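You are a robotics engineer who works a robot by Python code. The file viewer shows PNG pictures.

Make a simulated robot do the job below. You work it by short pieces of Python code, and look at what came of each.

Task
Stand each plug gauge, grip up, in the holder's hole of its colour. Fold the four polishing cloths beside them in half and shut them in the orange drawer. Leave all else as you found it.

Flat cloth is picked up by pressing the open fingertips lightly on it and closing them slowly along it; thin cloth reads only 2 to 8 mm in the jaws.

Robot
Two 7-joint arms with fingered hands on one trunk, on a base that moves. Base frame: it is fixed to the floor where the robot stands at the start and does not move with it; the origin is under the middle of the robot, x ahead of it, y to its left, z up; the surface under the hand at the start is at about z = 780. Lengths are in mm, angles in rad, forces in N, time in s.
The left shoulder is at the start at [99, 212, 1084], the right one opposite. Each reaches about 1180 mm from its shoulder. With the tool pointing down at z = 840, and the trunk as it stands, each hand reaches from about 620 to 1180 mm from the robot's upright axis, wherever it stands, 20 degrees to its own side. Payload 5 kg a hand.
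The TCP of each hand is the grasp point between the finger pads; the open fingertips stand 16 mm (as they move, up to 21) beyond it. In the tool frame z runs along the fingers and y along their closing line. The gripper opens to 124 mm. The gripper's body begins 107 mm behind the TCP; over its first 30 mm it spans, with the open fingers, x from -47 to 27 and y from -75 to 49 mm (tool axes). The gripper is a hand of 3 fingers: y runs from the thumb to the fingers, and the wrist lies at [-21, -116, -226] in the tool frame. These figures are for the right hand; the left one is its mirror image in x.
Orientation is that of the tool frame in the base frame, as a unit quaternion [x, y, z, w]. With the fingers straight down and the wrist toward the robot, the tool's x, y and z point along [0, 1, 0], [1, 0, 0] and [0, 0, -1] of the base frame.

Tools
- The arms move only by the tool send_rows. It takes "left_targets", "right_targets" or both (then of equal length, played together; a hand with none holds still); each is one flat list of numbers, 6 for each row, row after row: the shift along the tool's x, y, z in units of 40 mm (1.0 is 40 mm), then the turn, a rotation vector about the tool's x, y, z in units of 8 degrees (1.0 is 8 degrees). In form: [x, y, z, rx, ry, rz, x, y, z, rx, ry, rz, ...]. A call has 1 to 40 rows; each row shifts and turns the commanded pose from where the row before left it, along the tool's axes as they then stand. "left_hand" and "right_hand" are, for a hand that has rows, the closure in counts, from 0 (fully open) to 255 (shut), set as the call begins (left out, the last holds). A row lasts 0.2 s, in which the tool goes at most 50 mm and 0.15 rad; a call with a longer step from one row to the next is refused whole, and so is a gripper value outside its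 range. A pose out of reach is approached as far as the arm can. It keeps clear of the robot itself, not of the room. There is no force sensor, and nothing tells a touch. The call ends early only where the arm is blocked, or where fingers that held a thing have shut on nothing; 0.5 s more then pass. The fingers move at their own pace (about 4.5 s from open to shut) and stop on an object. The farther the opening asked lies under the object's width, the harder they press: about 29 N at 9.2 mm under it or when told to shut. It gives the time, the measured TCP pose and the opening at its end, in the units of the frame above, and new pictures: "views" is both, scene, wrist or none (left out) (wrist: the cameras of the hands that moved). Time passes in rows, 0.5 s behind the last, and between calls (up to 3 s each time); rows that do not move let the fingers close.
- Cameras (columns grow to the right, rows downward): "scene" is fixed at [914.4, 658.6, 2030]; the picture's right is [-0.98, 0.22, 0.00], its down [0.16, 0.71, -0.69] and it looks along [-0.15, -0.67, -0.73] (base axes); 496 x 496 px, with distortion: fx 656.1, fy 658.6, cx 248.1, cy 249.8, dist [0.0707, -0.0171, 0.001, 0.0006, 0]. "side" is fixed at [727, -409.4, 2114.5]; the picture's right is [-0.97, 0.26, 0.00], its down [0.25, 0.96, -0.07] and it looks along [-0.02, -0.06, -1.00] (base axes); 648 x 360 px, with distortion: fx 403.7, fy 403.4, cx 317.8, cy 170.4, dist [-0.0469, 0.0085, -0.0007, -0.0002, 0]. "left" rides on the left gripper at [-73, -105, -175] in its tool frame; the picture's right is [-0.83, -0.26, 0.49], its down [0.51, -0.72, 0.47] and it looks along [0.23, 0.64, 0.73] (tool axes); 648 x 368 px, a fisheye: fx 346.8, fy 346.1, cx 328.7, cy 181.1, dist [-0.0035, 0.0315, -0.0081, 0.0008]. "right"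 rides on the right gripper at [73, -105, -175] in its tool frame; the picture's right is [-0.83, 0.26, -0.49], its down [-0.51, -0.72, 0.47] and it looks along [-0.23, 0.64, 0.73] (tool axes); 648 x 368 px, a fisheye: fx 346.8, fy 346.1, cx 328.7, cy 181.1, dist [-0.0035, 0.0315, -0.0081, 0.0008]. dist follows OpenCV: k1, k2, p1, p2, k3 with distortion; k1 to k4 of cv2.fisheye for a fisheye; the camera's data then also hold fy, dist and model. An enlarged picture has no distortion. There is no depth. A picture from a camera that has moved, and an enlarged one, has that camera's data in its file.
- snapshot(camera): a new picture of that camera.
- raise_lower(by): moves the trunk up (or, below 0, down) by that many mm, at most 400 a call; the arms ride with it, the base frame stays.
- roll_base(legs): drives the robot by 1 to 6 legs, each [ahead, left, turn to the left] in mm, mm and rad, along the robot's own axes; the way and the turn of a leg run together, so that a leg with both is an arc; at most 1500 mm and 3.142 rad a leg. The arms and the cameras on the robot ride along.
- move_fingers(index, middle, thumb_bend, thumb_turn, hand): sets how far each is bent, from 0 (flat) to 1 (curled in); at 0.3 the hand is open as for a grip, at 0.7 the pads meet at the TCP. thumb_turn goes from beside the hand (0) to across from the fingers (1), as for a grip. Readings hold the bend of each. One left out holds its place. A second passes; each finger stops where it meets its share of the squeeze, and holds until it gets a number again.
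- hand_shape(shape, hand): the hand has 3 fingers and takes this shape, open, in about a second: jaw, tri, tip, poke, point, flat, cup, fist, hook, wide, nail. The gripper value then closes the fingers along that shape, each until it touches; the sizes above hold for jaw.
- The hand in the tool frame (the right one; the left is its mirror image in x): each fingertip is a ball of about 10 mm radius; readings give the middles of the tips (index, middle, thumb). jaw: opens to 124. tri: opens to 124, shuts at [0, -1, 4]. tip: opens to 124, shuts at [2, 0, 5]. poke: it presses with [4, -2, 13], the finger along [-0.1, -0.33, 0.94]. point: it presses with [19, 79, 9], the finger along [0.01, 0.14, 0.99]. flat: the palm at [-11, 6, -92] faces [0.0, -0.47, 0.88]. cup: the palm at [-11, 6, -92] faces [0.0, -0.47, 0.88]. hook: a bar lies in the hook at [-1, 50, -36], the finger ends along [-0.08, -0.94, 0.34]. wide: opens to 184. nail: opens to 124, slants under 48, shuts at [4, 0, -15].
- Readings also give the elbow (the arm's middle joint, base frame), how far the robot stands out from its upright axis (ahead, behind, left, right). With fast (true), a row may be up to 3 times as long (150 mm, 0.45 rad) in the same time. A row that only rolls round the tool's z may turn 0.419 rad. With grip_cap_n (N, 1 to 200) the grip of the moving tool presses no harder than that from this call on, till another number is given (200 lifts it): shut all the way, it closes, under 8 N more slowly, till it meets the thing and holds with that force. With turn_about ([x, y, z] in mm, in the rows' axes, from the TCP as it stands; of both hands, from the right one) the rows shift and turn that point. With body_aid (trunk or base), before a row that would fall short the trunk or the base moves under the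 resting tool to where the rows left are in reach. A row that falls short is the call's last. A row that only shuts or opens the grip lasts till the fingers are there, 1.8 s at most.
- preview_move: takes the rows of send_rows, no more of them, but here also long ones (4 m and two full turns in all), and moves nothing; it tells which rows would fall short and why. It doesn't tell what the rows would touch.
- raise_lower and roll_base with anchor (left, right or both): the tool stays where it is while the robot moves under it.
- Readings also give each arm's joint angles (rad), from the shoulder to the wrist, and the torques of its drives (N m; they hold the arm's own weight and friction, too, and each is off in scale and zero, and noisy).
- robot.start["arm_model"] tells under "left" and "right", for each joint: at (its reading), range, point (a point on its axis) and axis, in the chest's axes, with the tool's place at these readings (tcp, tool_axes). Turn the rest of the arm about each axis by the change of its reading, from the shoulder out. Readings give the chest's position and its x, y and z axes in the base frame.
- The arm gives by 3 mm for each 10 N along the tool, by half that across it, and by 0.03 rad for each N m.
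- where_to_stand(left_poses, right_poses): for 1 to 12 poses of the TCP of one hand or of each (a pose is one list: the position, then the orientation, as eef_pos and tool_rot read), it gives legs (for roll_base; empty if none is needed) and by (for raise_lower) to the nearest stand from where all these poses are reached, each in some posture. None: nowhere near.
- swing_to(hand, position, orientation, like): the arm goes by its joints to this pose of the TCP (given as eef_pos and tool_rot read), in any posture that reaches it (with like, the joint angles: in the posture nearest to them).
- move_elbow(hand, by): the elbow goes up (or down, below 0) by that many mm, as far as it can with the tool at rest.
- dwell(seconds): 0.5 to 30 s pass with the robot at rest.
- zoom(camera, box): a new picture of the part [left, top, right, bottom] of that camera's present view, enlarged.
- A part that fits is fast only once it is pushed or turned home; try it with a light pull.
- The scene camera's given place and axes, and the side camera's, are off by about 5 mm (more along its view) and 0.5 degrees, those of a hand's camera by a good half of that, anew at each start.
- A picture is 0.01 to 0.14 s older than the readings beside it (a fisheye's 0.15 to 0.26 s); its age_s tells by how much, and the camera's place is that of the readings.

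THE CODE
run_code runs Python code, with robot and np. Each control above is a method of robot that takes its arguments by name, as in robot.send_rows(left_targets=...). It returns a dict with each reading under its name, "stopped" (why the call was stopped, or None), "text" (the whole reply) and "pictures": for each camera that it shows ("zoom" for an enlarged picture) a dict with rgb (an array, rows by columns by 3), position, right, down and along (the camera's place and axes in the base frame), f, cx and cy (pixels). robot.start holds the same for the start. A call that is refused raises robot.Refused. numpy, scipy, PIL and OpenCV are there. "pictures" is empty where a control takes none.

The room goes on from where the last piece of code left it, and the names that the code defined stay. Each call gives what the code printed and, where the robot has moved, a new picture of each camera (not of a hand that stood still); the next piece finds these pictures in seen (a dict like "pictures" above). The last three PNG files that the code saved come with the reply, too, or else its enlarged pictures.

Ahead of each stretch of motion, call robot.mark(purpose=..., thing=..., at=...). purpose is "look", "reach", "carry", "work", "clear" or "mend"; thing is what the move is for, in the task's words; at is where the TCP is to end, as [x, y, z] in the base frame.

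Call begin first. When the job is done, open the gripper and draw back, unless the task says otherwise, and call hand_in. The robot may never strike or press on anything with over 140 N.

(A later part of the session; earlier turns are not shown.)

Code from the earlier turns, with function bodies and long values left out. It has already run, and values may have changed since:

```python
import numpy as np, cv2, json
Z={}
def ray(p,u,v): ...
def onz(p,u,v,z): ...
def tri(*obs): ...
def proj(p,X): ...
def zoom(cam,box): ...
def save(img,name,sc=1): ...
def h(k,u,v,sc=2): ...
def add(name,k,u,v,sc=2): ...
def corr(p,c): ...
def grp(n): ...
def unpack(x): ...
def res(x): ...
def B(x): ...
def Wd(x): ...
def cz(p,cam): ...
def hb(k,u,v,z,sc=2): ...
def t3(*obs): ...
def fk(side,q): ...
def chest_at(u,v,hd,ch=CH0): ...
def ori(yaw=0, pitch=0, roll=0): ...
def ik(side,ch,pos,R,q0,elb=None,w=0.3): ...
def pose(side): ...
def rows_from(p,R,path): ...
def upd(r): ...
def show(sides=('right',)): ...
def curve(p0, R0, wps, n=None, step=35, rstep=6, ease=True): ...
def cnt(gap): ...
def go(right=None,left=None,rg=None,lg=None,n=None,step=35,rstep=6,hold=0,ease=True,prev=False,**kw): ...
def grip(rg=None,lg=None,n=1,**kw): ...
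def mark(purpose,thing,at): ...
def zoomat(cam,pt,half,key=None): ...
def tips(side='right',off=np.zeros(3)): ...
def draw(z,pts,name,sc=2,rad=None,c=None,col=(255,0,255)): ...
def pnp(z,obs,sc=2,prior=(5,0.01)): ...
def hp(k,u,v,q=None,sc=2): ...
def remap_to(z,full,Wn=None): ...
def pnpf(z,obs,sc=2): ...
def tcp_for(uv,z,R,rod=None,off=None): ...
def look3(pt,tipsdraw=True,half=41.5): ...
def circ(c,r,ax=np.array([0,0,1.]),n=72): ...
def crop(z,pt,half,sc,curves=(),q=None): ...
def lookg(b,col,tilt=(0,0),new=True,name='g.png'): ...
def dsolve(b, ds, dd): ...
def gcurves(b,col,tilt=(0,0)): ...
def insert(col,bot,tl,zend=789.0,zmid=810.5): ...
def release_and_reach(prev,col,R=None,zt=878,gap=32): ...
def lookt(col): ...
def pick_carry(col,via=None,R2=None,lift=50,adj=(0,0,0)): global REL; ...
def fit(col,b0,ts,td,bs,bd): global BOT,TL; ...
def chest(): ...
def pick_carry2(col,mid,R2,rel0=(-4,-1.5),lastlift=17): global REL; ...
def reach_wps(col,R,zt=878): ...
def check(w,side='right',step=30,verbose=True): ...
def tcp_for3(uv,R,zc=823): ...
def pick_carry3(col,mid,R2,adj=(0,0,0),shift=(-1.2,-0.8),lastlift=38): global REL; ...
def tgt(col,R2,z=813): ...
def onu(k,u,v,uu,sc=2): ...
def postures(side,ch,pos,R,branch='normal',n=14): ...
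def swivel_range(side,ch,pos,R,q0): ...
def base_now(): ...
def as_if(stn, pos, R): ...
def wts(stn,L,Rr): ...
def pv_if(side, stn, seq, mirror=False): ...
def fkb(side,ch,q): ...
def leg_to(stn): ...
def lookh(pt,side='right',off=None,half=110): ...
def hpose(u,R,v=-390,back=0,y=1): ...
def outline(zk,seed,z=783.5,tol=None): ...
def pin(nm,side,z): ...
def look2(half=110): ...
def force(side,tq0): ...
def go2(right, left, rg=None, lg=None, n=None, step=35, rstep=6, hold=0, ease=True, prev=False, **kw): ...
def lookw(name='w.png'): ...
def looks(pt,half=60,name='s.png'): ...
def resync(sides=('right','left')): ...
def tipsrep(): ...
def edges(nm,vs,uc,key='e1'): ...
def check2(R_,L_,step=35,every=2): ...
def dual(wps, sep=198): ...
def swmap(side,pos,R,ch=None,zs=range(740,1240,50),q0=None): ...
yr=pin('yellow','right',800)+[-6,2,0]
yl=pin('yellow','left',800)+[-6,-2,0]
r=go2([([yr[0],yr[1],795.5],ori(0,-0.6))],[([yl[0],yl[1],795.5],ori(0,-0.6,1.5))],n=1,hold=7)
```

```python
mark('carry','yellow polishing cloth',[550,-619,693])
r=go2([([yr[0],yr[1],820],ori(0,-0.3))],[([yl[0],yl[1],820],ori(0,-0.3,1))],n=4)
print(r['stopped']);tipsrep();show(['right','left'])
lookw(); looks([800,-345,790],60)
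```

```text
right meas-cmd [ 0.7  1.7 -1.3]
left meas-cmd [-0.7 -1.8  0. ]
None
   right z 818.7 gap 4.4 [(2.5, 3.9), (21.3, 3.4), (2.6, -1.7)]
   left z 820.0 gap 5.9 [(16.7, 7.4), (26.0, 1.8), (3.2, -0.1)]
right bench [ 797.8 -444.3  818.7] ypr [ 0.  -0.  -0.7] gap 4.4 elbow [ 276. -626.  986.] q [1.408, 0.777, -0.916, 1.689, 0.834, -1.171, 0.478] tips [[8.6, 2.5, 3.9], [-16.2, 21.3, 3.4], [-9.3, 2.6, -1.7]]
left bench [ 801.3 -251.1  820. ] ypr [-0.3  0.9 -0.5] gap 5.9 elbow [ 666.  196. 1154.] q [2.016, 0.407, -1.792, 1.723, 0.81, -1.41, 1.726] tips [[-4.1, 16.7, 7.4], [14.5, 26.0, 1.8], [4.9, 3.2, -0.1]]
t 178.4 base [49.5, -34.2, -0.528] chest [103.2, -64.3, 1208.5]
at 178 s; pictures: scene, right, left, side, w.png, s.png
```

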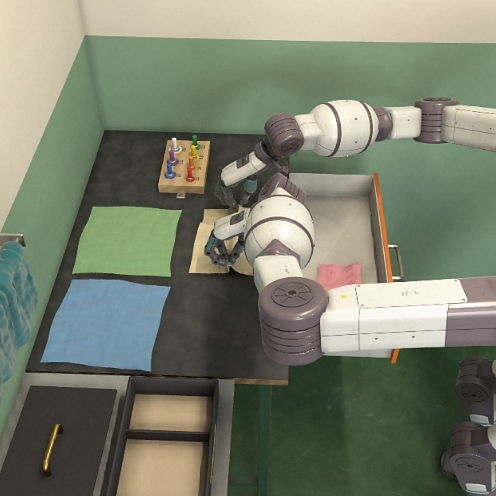

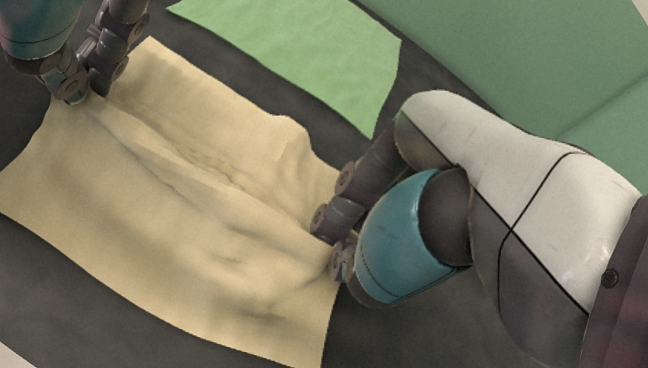

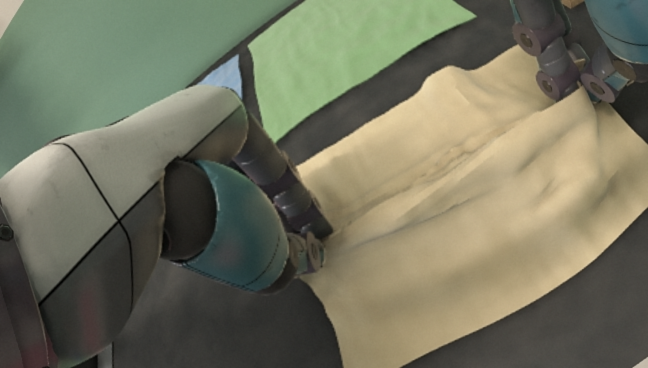

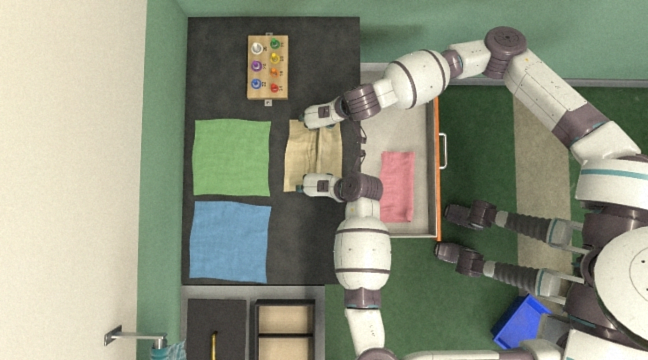

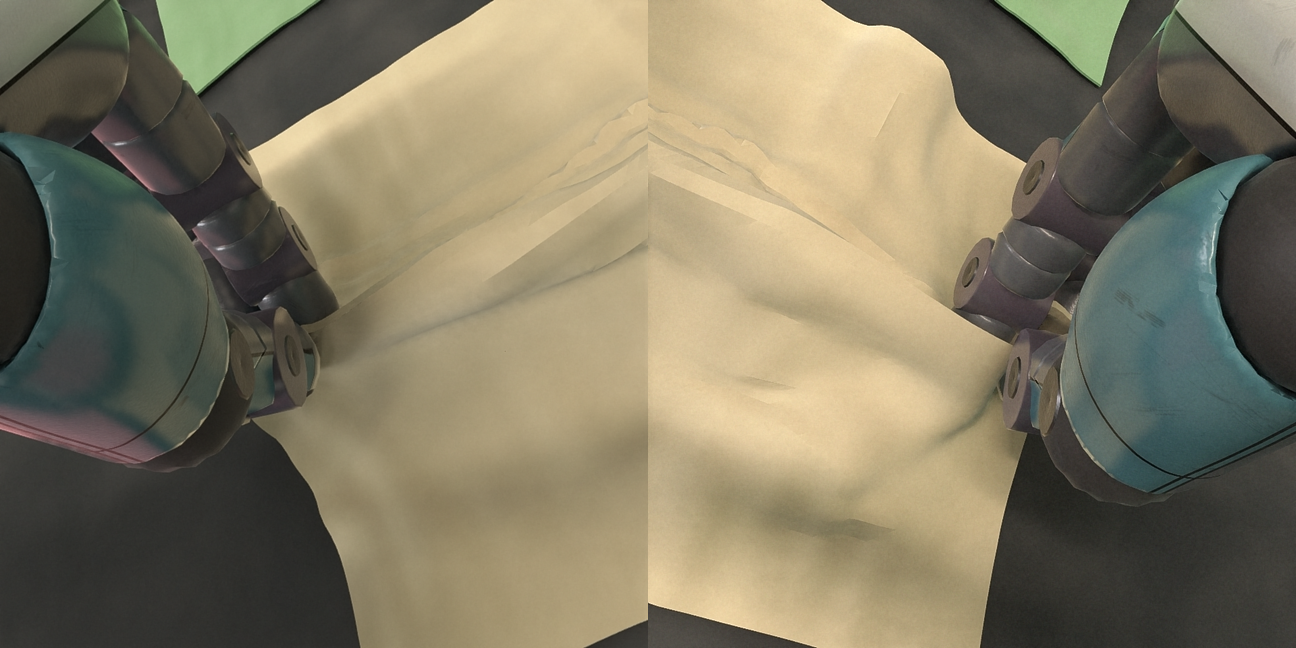

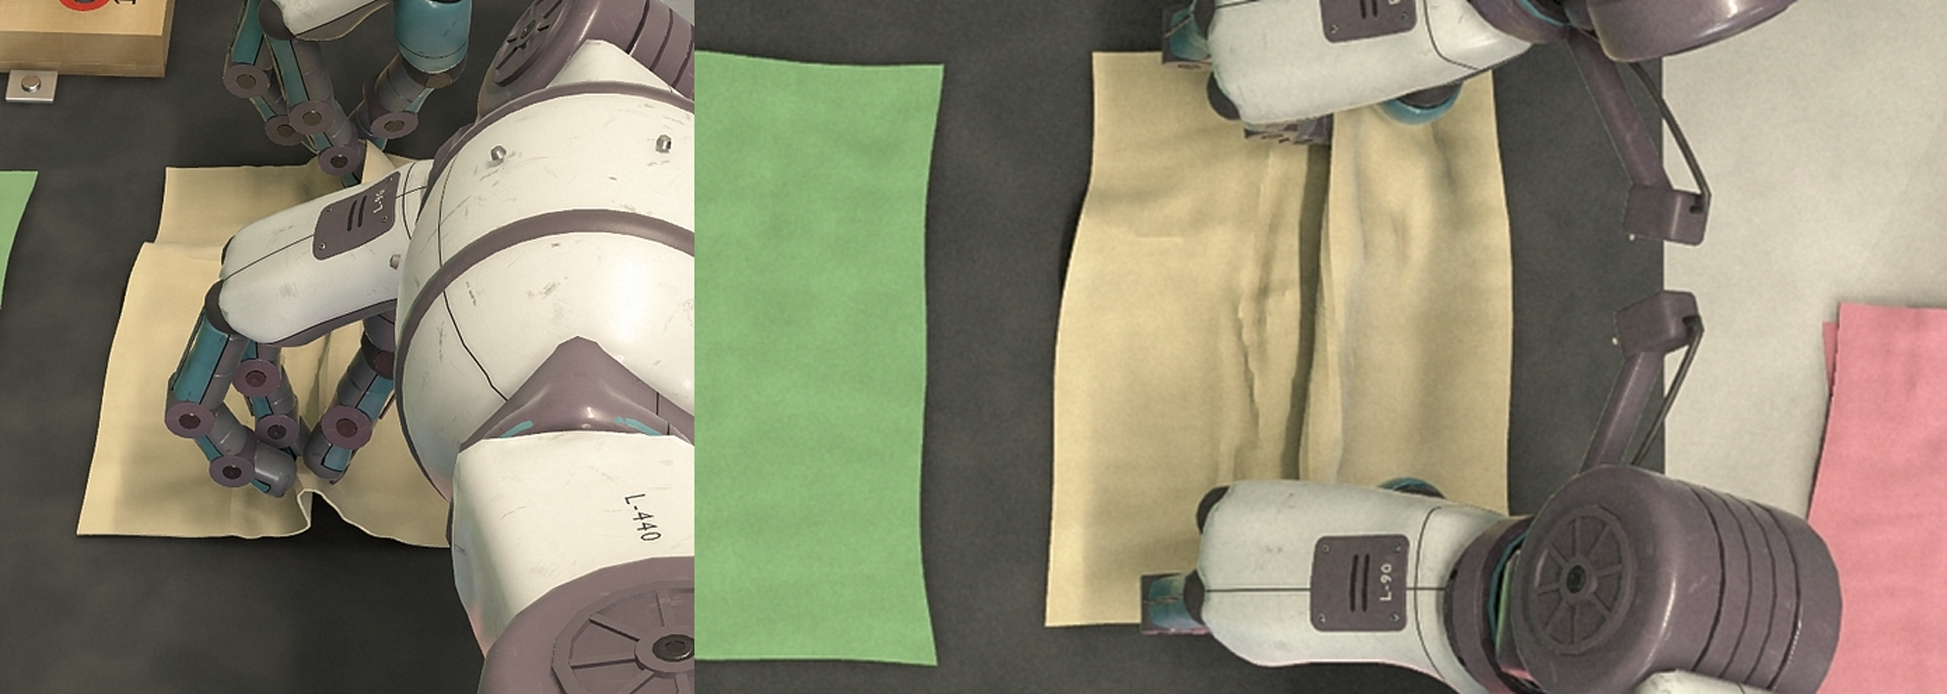

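```python
r=go2([([797,-445,865],ori(0,0)),([790,-450,918],ori(0,0))],[([799,-252.5,865],ori(0,0,0)),([788,-257.5,918],ori(0,0))],step=20)
print(r['stopped']);tipsrep();show(['right','left'])
lookw(); looks([790,-345,850],60)
```

```text
right meas-cmd [ 0.2 -0.2 -1.4]
left meas-cmd [-0.3  0.2 -0.4]
None
   right z 916.6 gap 4.4 [(2.8, 4.1), (21.3, 3.4), (2.6, -1.7)]
   left z 917.6 gap 2.3 [(-2.6, 2.1), (26.2, 3.3), (15.3, -3.6)]
right bench [ 790.2 -450.2  916.6] ypr [ 0.1  0.1 -0.2] gap 4.4 elbow [ 284. -641. 1023.] q [1.504, 0.808, -0.867, 1.758, 0.92, -1.299, 0.478] tips [[8.9, 2.8, 4.1], [-16.2, 21.3, 3.4], [-9.3, 2.6, -1.7]]
left bench [ 787.7 -257.3  917.6] ypr [-0.1  0.   0.2] gap 2.3 elbow [ 667.  204. 1201.] q [2.114, 0.424, -1.71, 1.801, 0.908, -1.508, 1.707] tips [[-12.3, -2.6, 2.1], [16.4, 26.2, 3.3], [3.2, 15.3, -3.6]]
t 180.2 base [49.5, -34.2, -0.526] chest [103.3, -64.3, 1208.7]
at 181 s; pictures: scene, right, left, side, w.png, s.png
```

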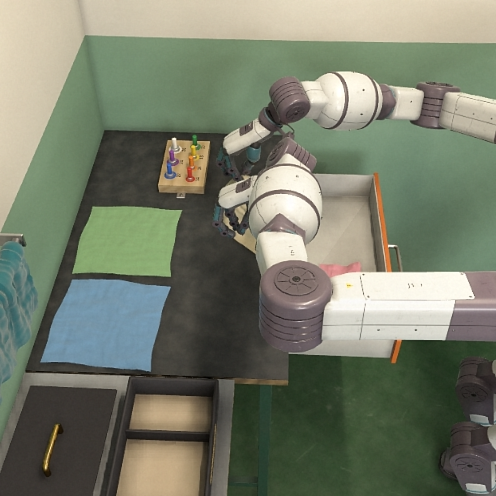

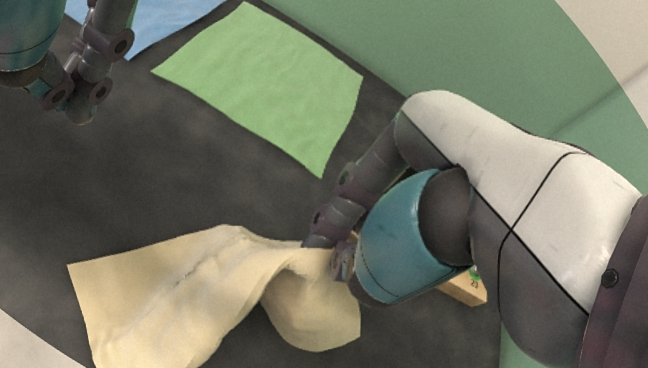

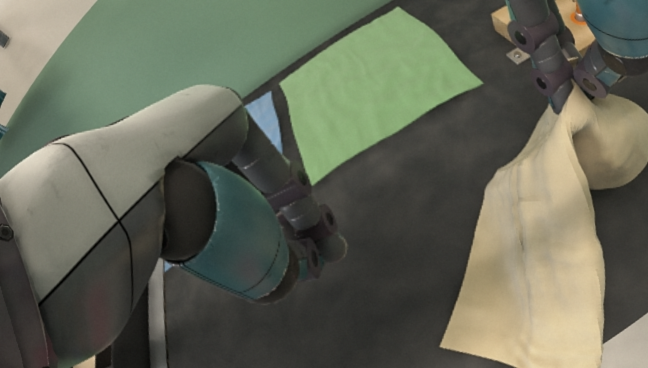

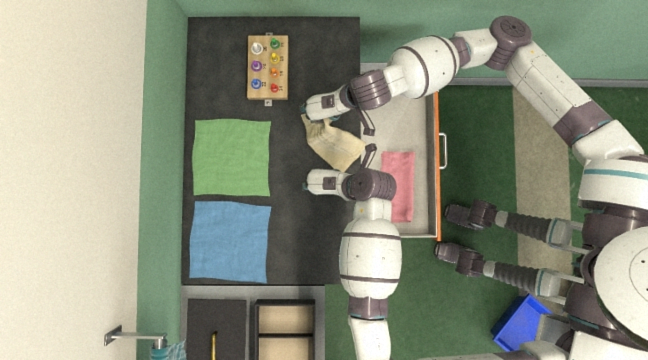

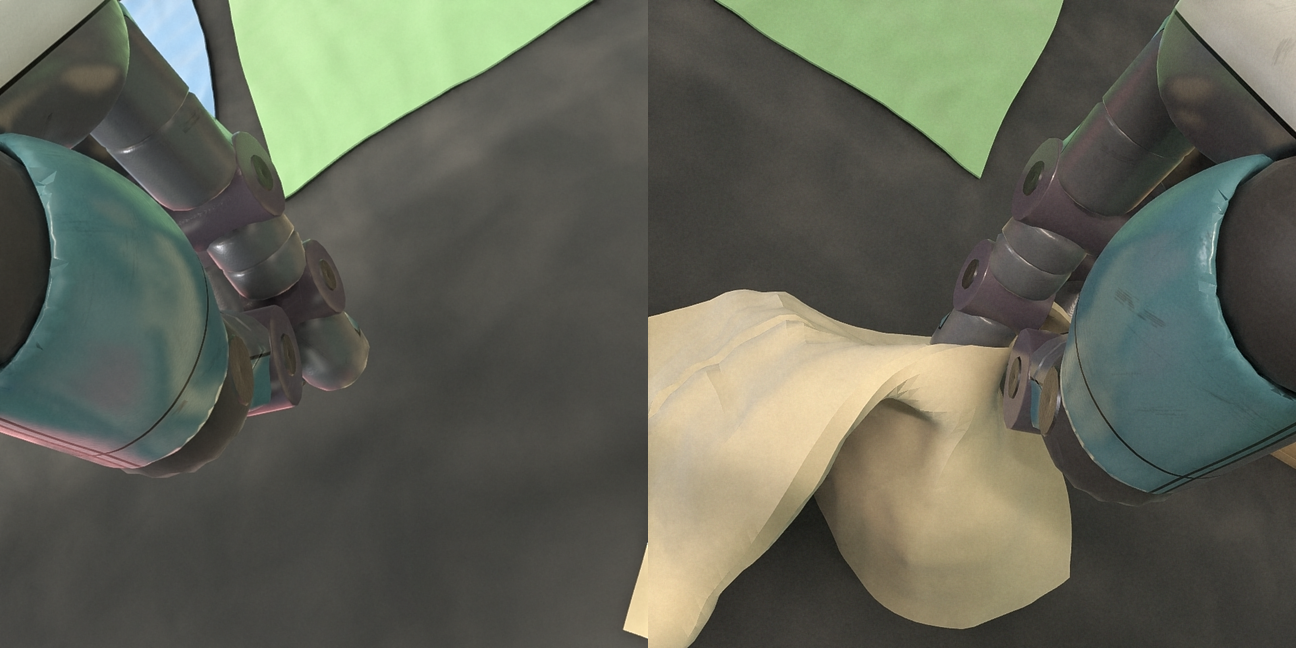

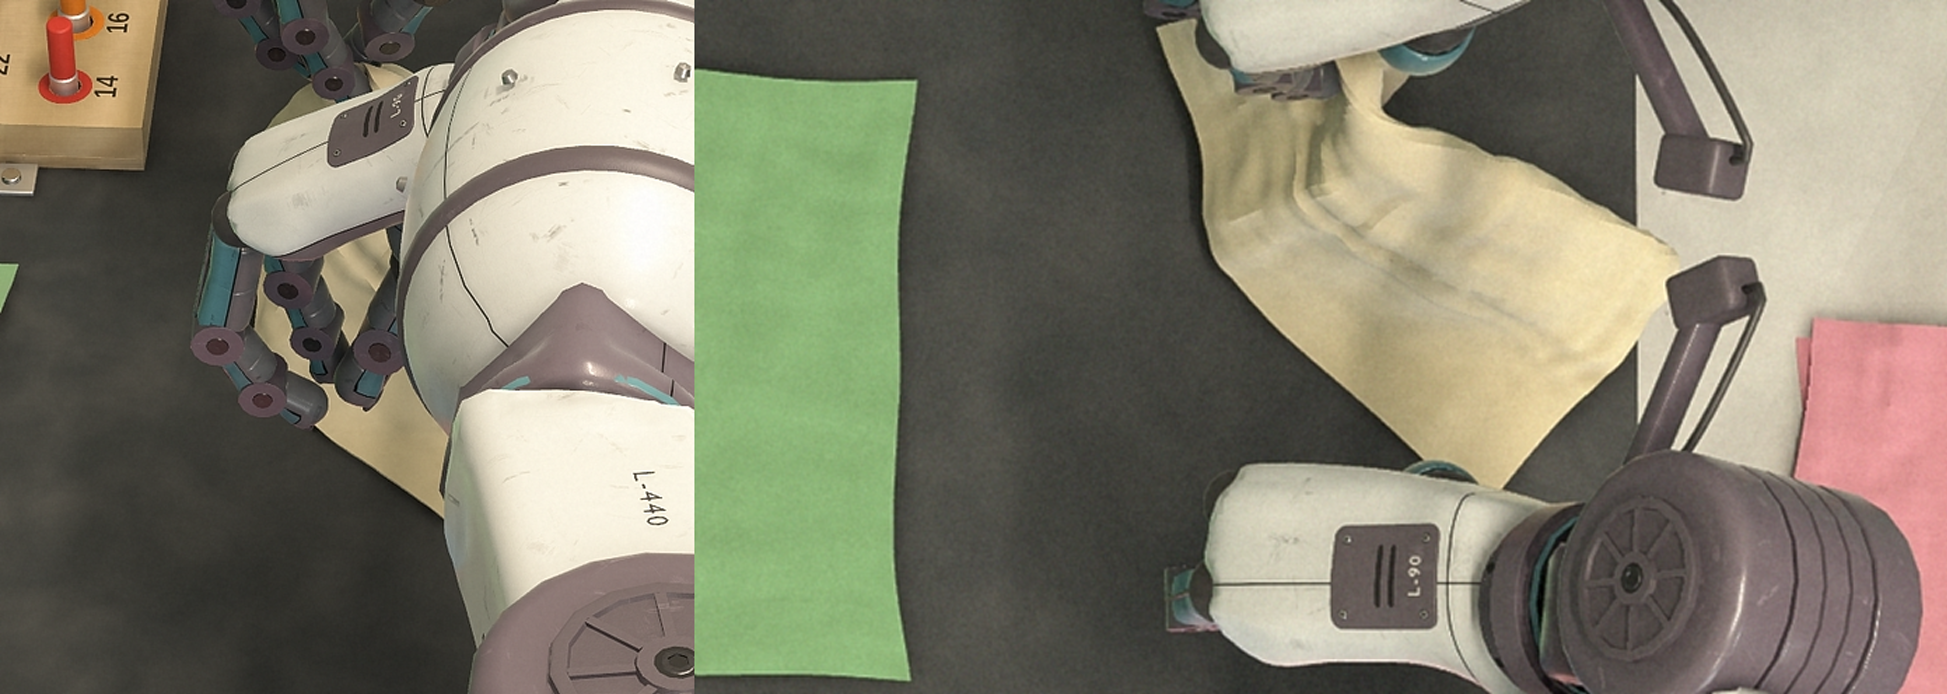

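```python
a=zoom('right',[40,130,400,368]);save(a['rgb'],'a.png',2)
b=zoom('left',[380,40,648,368]);save(b['rgb'],'b.png',2)
z=zoomat('side',[745,-385,800],50,'y1');save(z['rgb'],'c.png',3)
print(a['rgb'].shape,b['rgb'].shape,z['rgb'].shape)
```

```text
(648, 648, 3) (648, 648, 3) (359, 648, 3)
at 181 s; pictures: a.png, b.png, c.png
```

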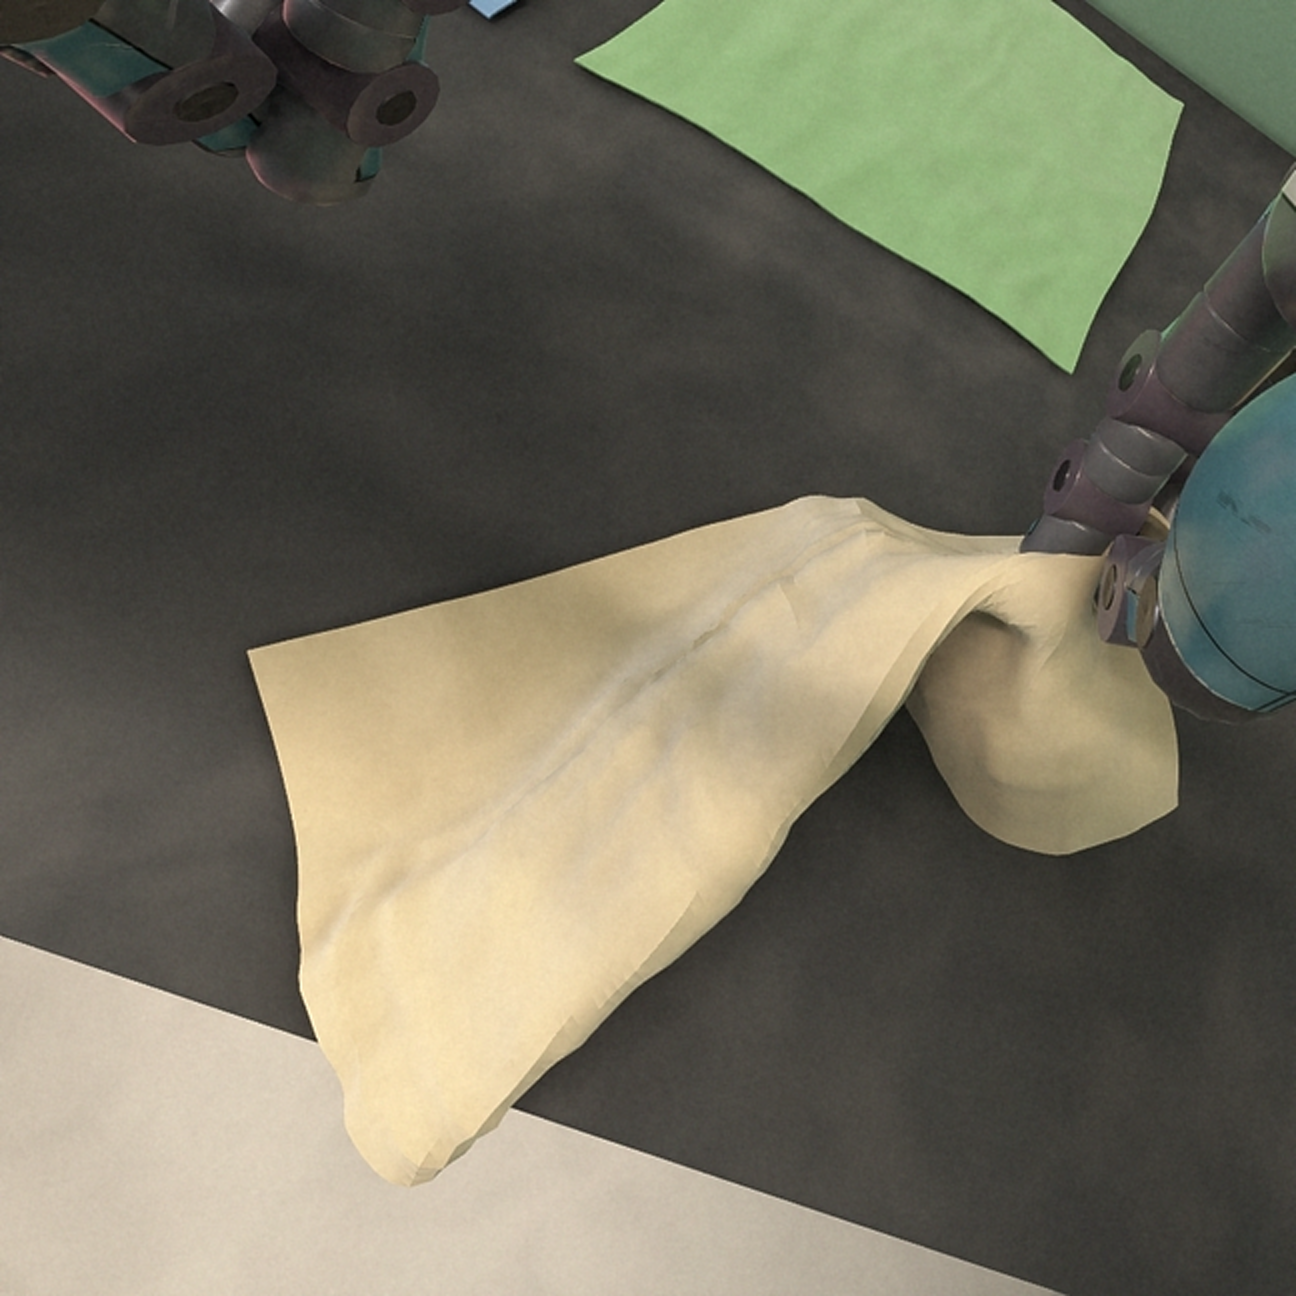

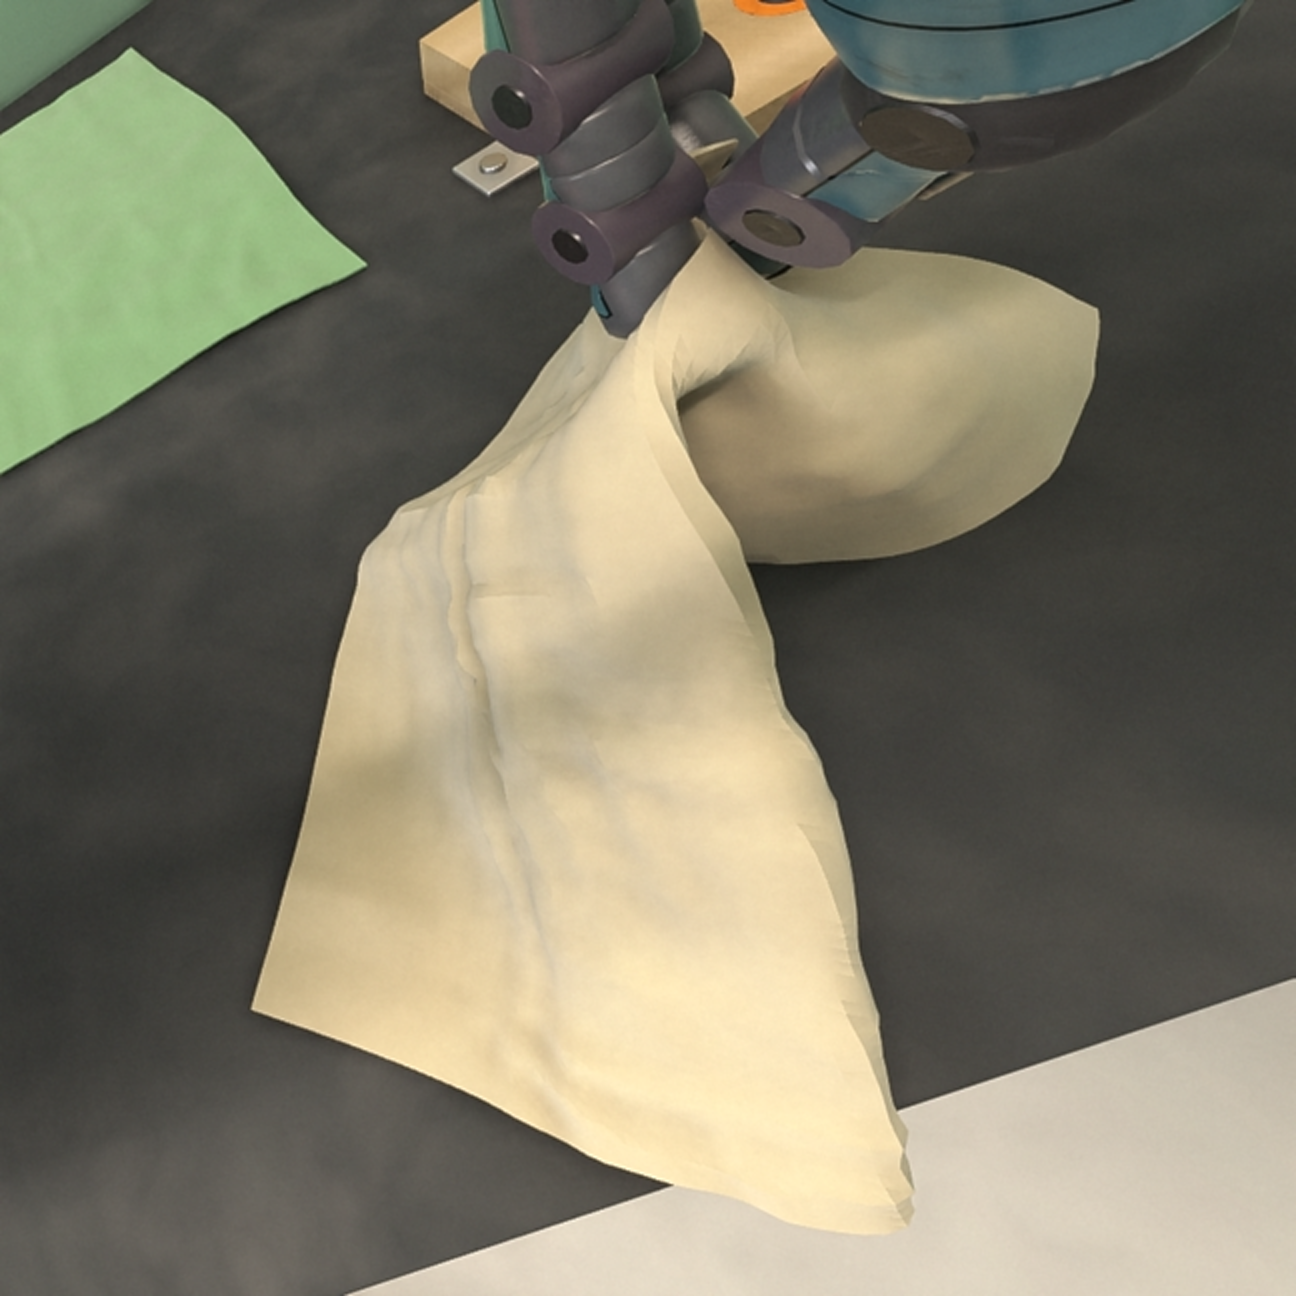

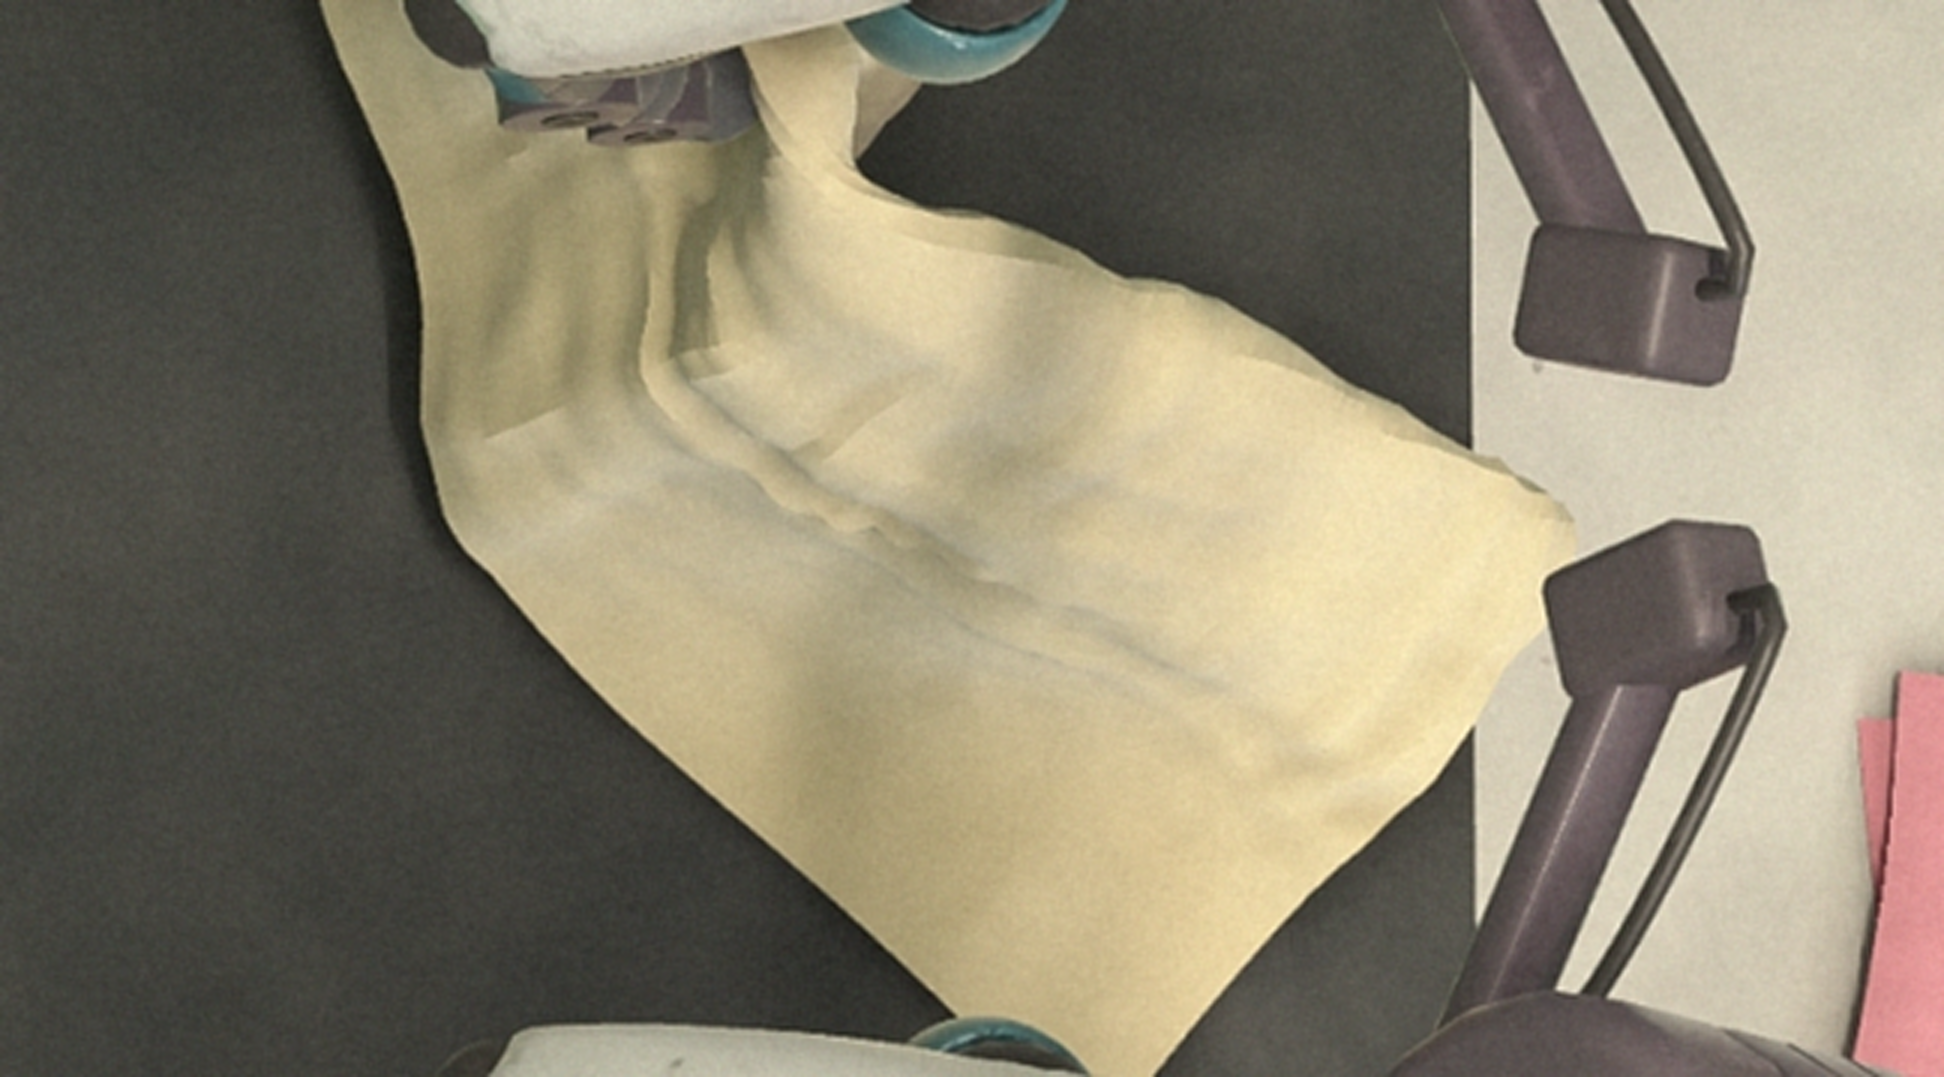

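```python
mark('mend','yellow polishing cloth',[662,-588,806])
R1=[([770,-505,885],ori(0,2)),([730,-550,850],ori(0,5)),([688,-578,820],ori(0,8)),([662,-588,806],ori(0,10))]
L1=[([760,-262,915],ori(0,0))]
if check2(R1,L1,step=22,every=4):
    r=go2(R1,L1,lg=cnt(70),step=22)
    print(r['stopped']);tipsrep();show(['right','left'])
    z=zoomat('side',[715,-470,790],62,'y1');save(z['rgb'],'c.png',2)
    a=zoom('right',[60,90,420,368]);b=zoom('left',[360,90,648,368]);save(np.hstack([b['rgb'],a['rgb']]),'w.png',1.4)
```

```text
13 every row is in reach
r 0 [ 789. -457.  914.] [ 1.5   0.82 -0.86  1.76  0.92 -1.28  0.47] 0.0 [ 277. -643. 1022.] [ 672. -478. 1139.]
r 4 [ 764. -515.  878.] [ 1.4   0.93 -0.83  1.77  0.94 -1.14  0.41] 0.0 [ 221. -665. 1020.] [ 638. -536. 1098.]
r 8 [ 709. -566.  834.] [ 1.23  1.1  -0.8   1.83  0.95 -0.91  0.39] 0.0 [ 138. -690. 1031.] [ 569. -587. 1045.]
r 12 [ 662. -588.  806.] [ 1.09  1.22 -0.78  1.89  0.91 -0.72  0.44] 0.0 [  78. -702. 1055.] [ 509. -609. 1008.]
l 0 [ 774. -260.  916.] [ 2.11  0.42 -1.71  1.82  0.91 -1.53  1.73] 0.0 [ 668.  201. 1201.] [ 658. -238. 1142.]
l 1 [ 760. -262.  915.] [ 2.11  0.41 -1.71  1.85  0.91 -1.55  1.76] 0.0 [ 668.  198. 1200.] [ 644. -241. 1140.]
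right meas-cmd [ 1.3 -0.1 -0.5]
left meas-cmd [-0.5  0.  -0.1]
None
   right z 805.5 gap 4.5 [(2.8, 4.1), (21.3, 3.4), (2.6, -1.7)]
   left z 914.9 gap 69.2 [(44.8, 5.5), (44.7, 5.0), (-46.0, 3.1)]
right bench [ 663.3 -588.1  805.5] ypr [0.2 0.  9.6] gap 4.5 elbow [  80. -700. 1051.] q [1.087, 1.213, -0.768, 1.888, 0.925, -0.733, 0.424] tips [[8.9, 2.8, 4.1], [-16.2, 21.3, 3.4], [-9.3, 2.6, -1.7]]
left bench [ 759.5 -262.   914.9] ypr [-0.1  0.   0.2] gap 69.2 elbow [ 668.  197. 1201.] q [2.114, 0.412, -1.716, 1.854, 0.906, -1.543, 1.761] tips [[-9.1, 44.8, 5.5], [15.7, 44.7, 5.0], [0.6, -46.0, 3.1]]
t 184.2 base [49.5, -34.2, -0.526] chest [103.4, -64.5, 1208.5]
at 184 s; pictures: scene, right, left, side, c.png, w.png
```

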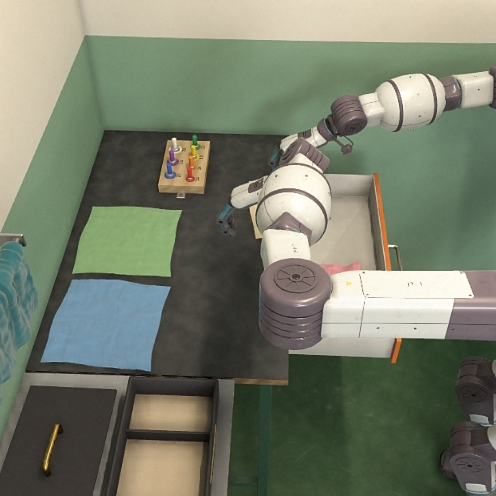

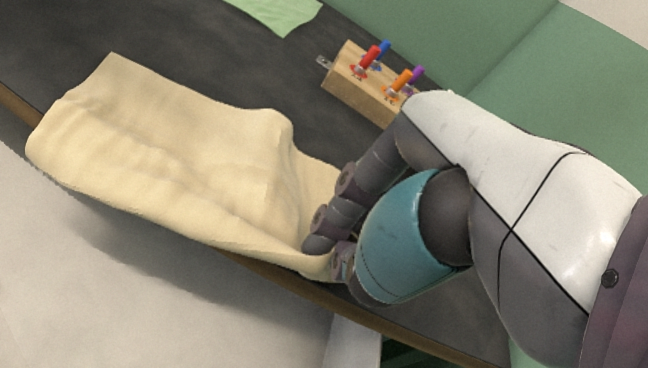

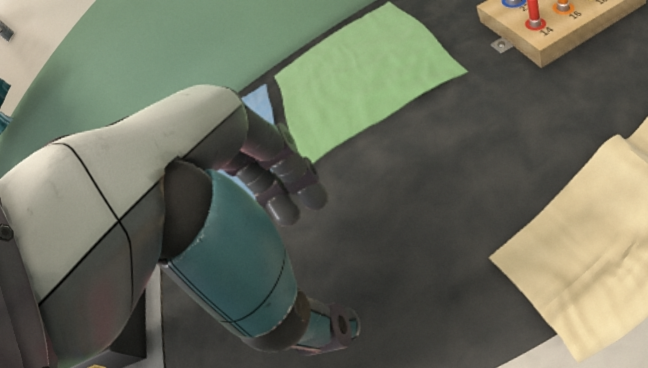

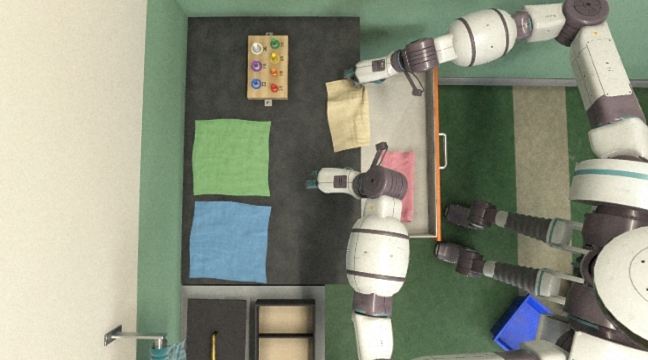

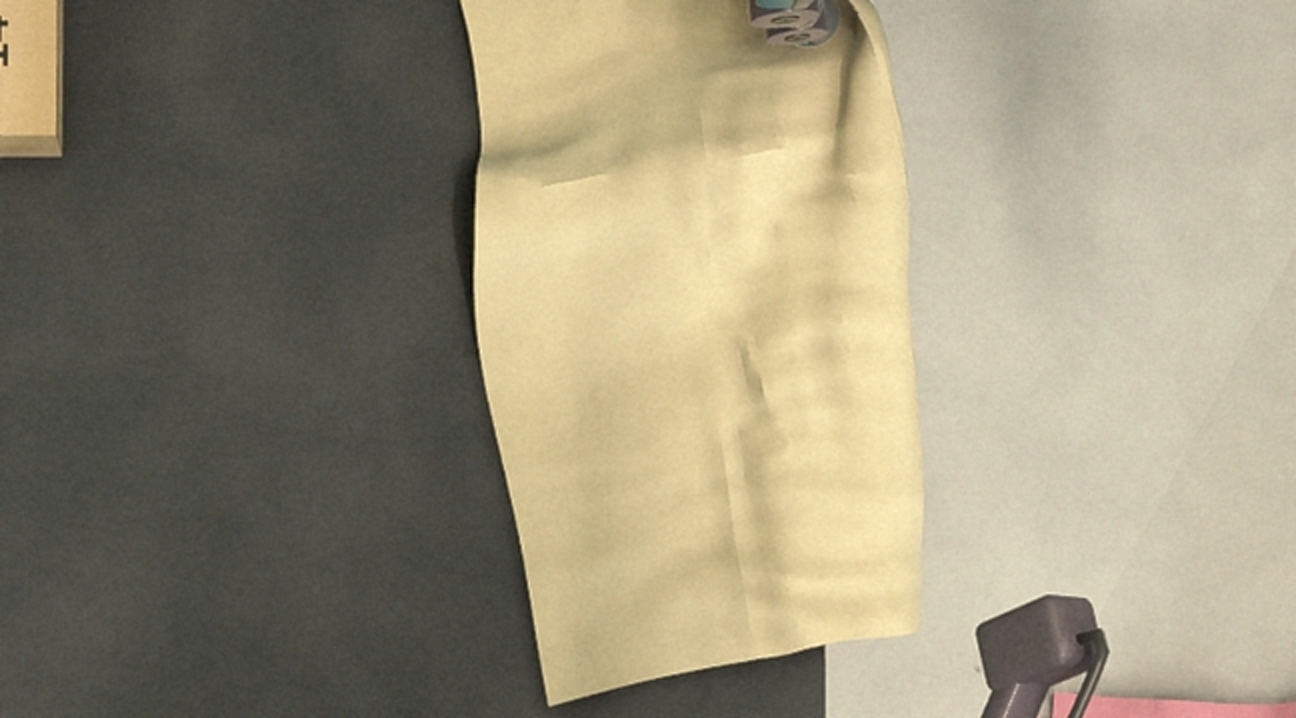

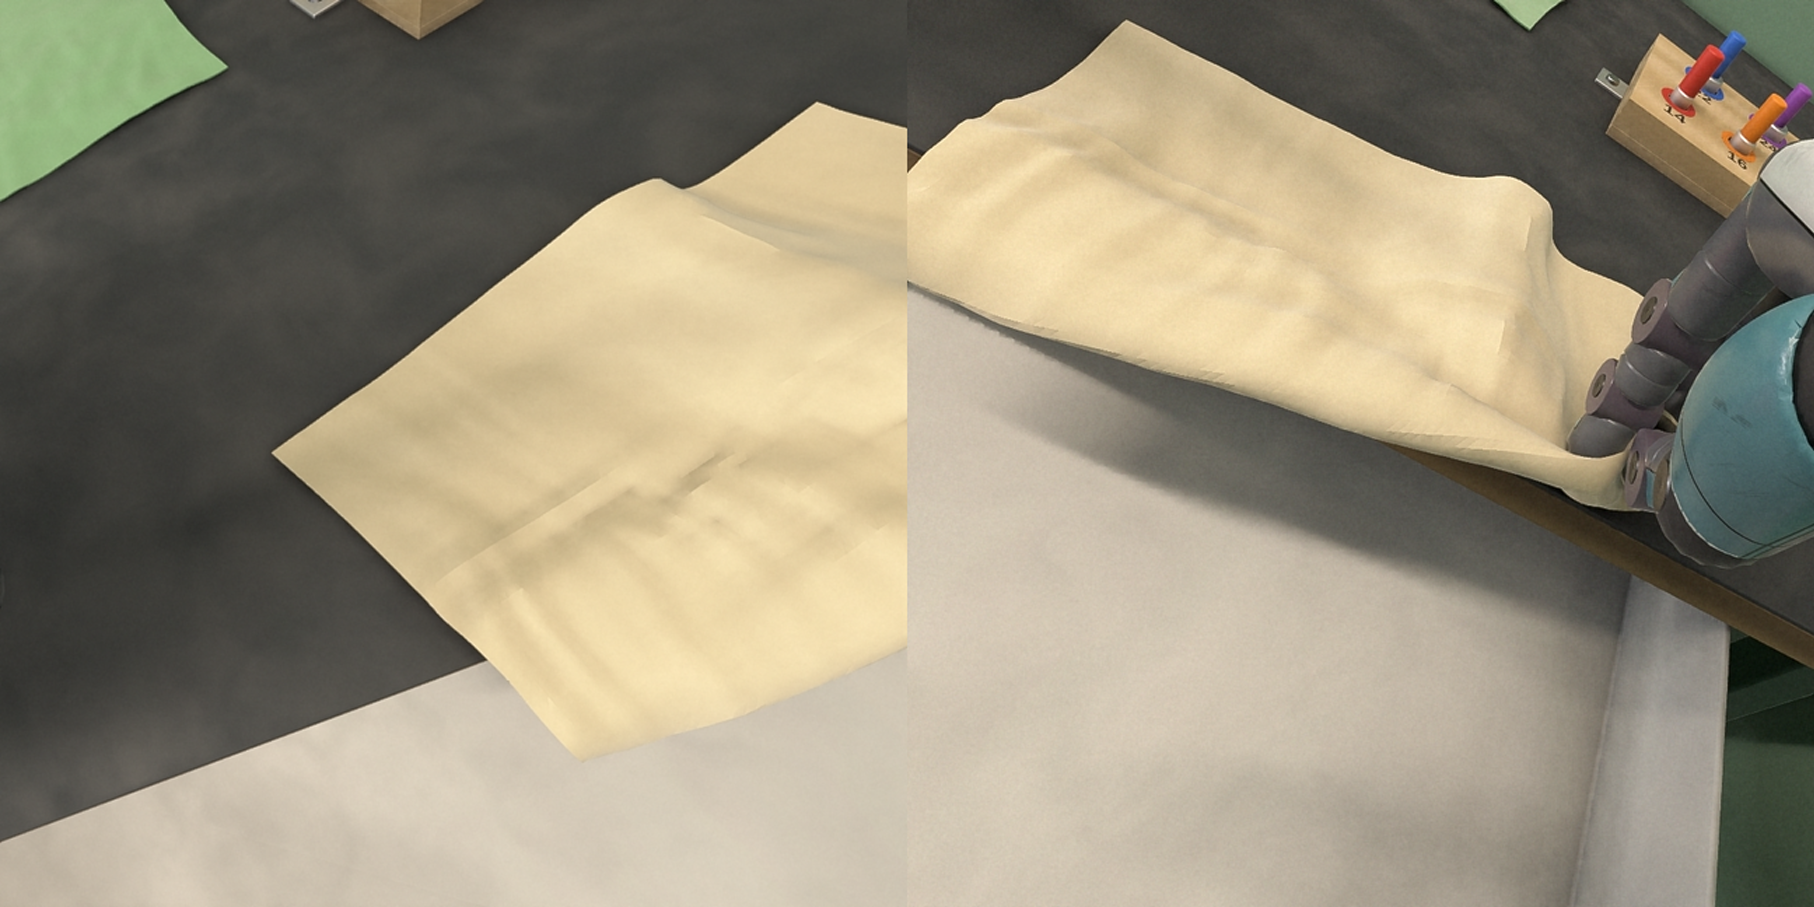

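```python
a['cam']='right';b['cam']='left';Z['ya']=a;Z['yb']=b
print('fold end',t3(h('y1',918,633,2),h('yb',582,761,1.4)))
print('corner',t3(h('y1',550,706,2),h('yb',272,453,1.4),h('ya',220,20,1.4)))
for uv in [(826,650),(922,500),(912,300),(905,150),(472,290),(480,150)]: print(uv,hb('y1',*uv,790))
a2=zoom('right',[0,100,140,240]);a2['cam']='right';Z['ya2']=a2;save(a2['rgb'],'a.png',1.5)
b2=zoom('left',[500,250,648,368]);b2['cam']='left';Z['yb2']=b2;save(b2['rgb'],'b.png',1.5)
looks([690,-430,790],50)
for p in (20,30,40): swmap('left',[650,-395,795],ori(0,p),zs=range(1000,1300,60))
```

```text
fold end (array([ 633.5, -379.2,  818.5]), array([0.1, 0.1]))
corner (array([ 747.3, -360. ,  783.5]), array([1.2, 2. , 1.1]))
(826, 650) [ 658.9 -377.5  790. ]
(922, 500) [ 628.  -425.4  790. ]
(912, 300) [ 630.7 -489.7  790. ]
(905, 150) [ 632.5 -538.2  790. ]
(472, 290) [ 770.9 -492.8  790. ]
(480, 150) [ 768.3 -538.1  790. ]
left [650, -395, 795]
   1000 [ 1.68  0.06 -1.67  1.75  0.19 -1.89  1.84] 0.0 [ 609.   44. 1000.]
   1060 [ 1.82  0.04 -1.81  1.75  0.36 -1.84  1.99] 0.0 [ 628.   27. 1060.]
   1120 [ 1.96 -0.   -1.94  1.75  0.51 -1.78  2.14] 0.0 [ 635.    5. 1120.]
   1180 [ 2.09 -0.07 -2.07  1.75  0.66 -1.69  2.27] 0.0 [ 631.  -23. 1180.]
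   1240 [ 2.23 -0.15 -2.21  1.75  0.8  -1.57  2.4 ] 0.0 [ 613.  -58. 1240.]
left [650, -395, 795]
   1000 [ 1.68  0.03 -1.76  1.74  0.05 -1.95  1.88] 0.0 [ 605.   31. 1000.]
   1060 [ 1.83 -0.   -1.9   1.74  0.23 -1.92  2.05] 0.0 [ 621.    8. 1060.]
   1120 [ 1.96 -0.06 -2.03  1.74  0.41 -1.87  2.21] 0.0 [ 626.  -19. 1120.]
   1180 [ 2.1  -0.14 -2.17  1.74  0.58 -1.79  2.36] 0.0 [ 617.  -53. 1180.]
   1240 [ 2.24 -0.25 -2.3   1.74  0.75 -1.68  2.51] 0.0 [ 591.  -95. 1240.]
left [650, -395, 795]
   1000 [ 1.69 -0.   -1.86  1.71 -0.09 -2.01  1.92] 0.0 [ 600.   15. 1000.]
   1060 [ 1.83 -0.06 -2.    1.71  0.12 -2.01  2.1 ] 0.0 [ 613.  -13. 1060.]
   1120 [ 1.97 -0.13 -2.14  1.71  0.32 -1.97  2.28] 0.0 [ 613.  -48. 1120.]
   1180 [ 2.11 -0.23 -2.27  1.71  0.53 -1.9   2.46] 0.0 [ 597.  -88. 1180.]
   1240 [ 2.25 -0.37 -2.41  1.71  0.74 -1.77  2.63] 0.0 [ 560. -138. 1240.]
at 184 s; pictures: a.png, b.png, s.png
```

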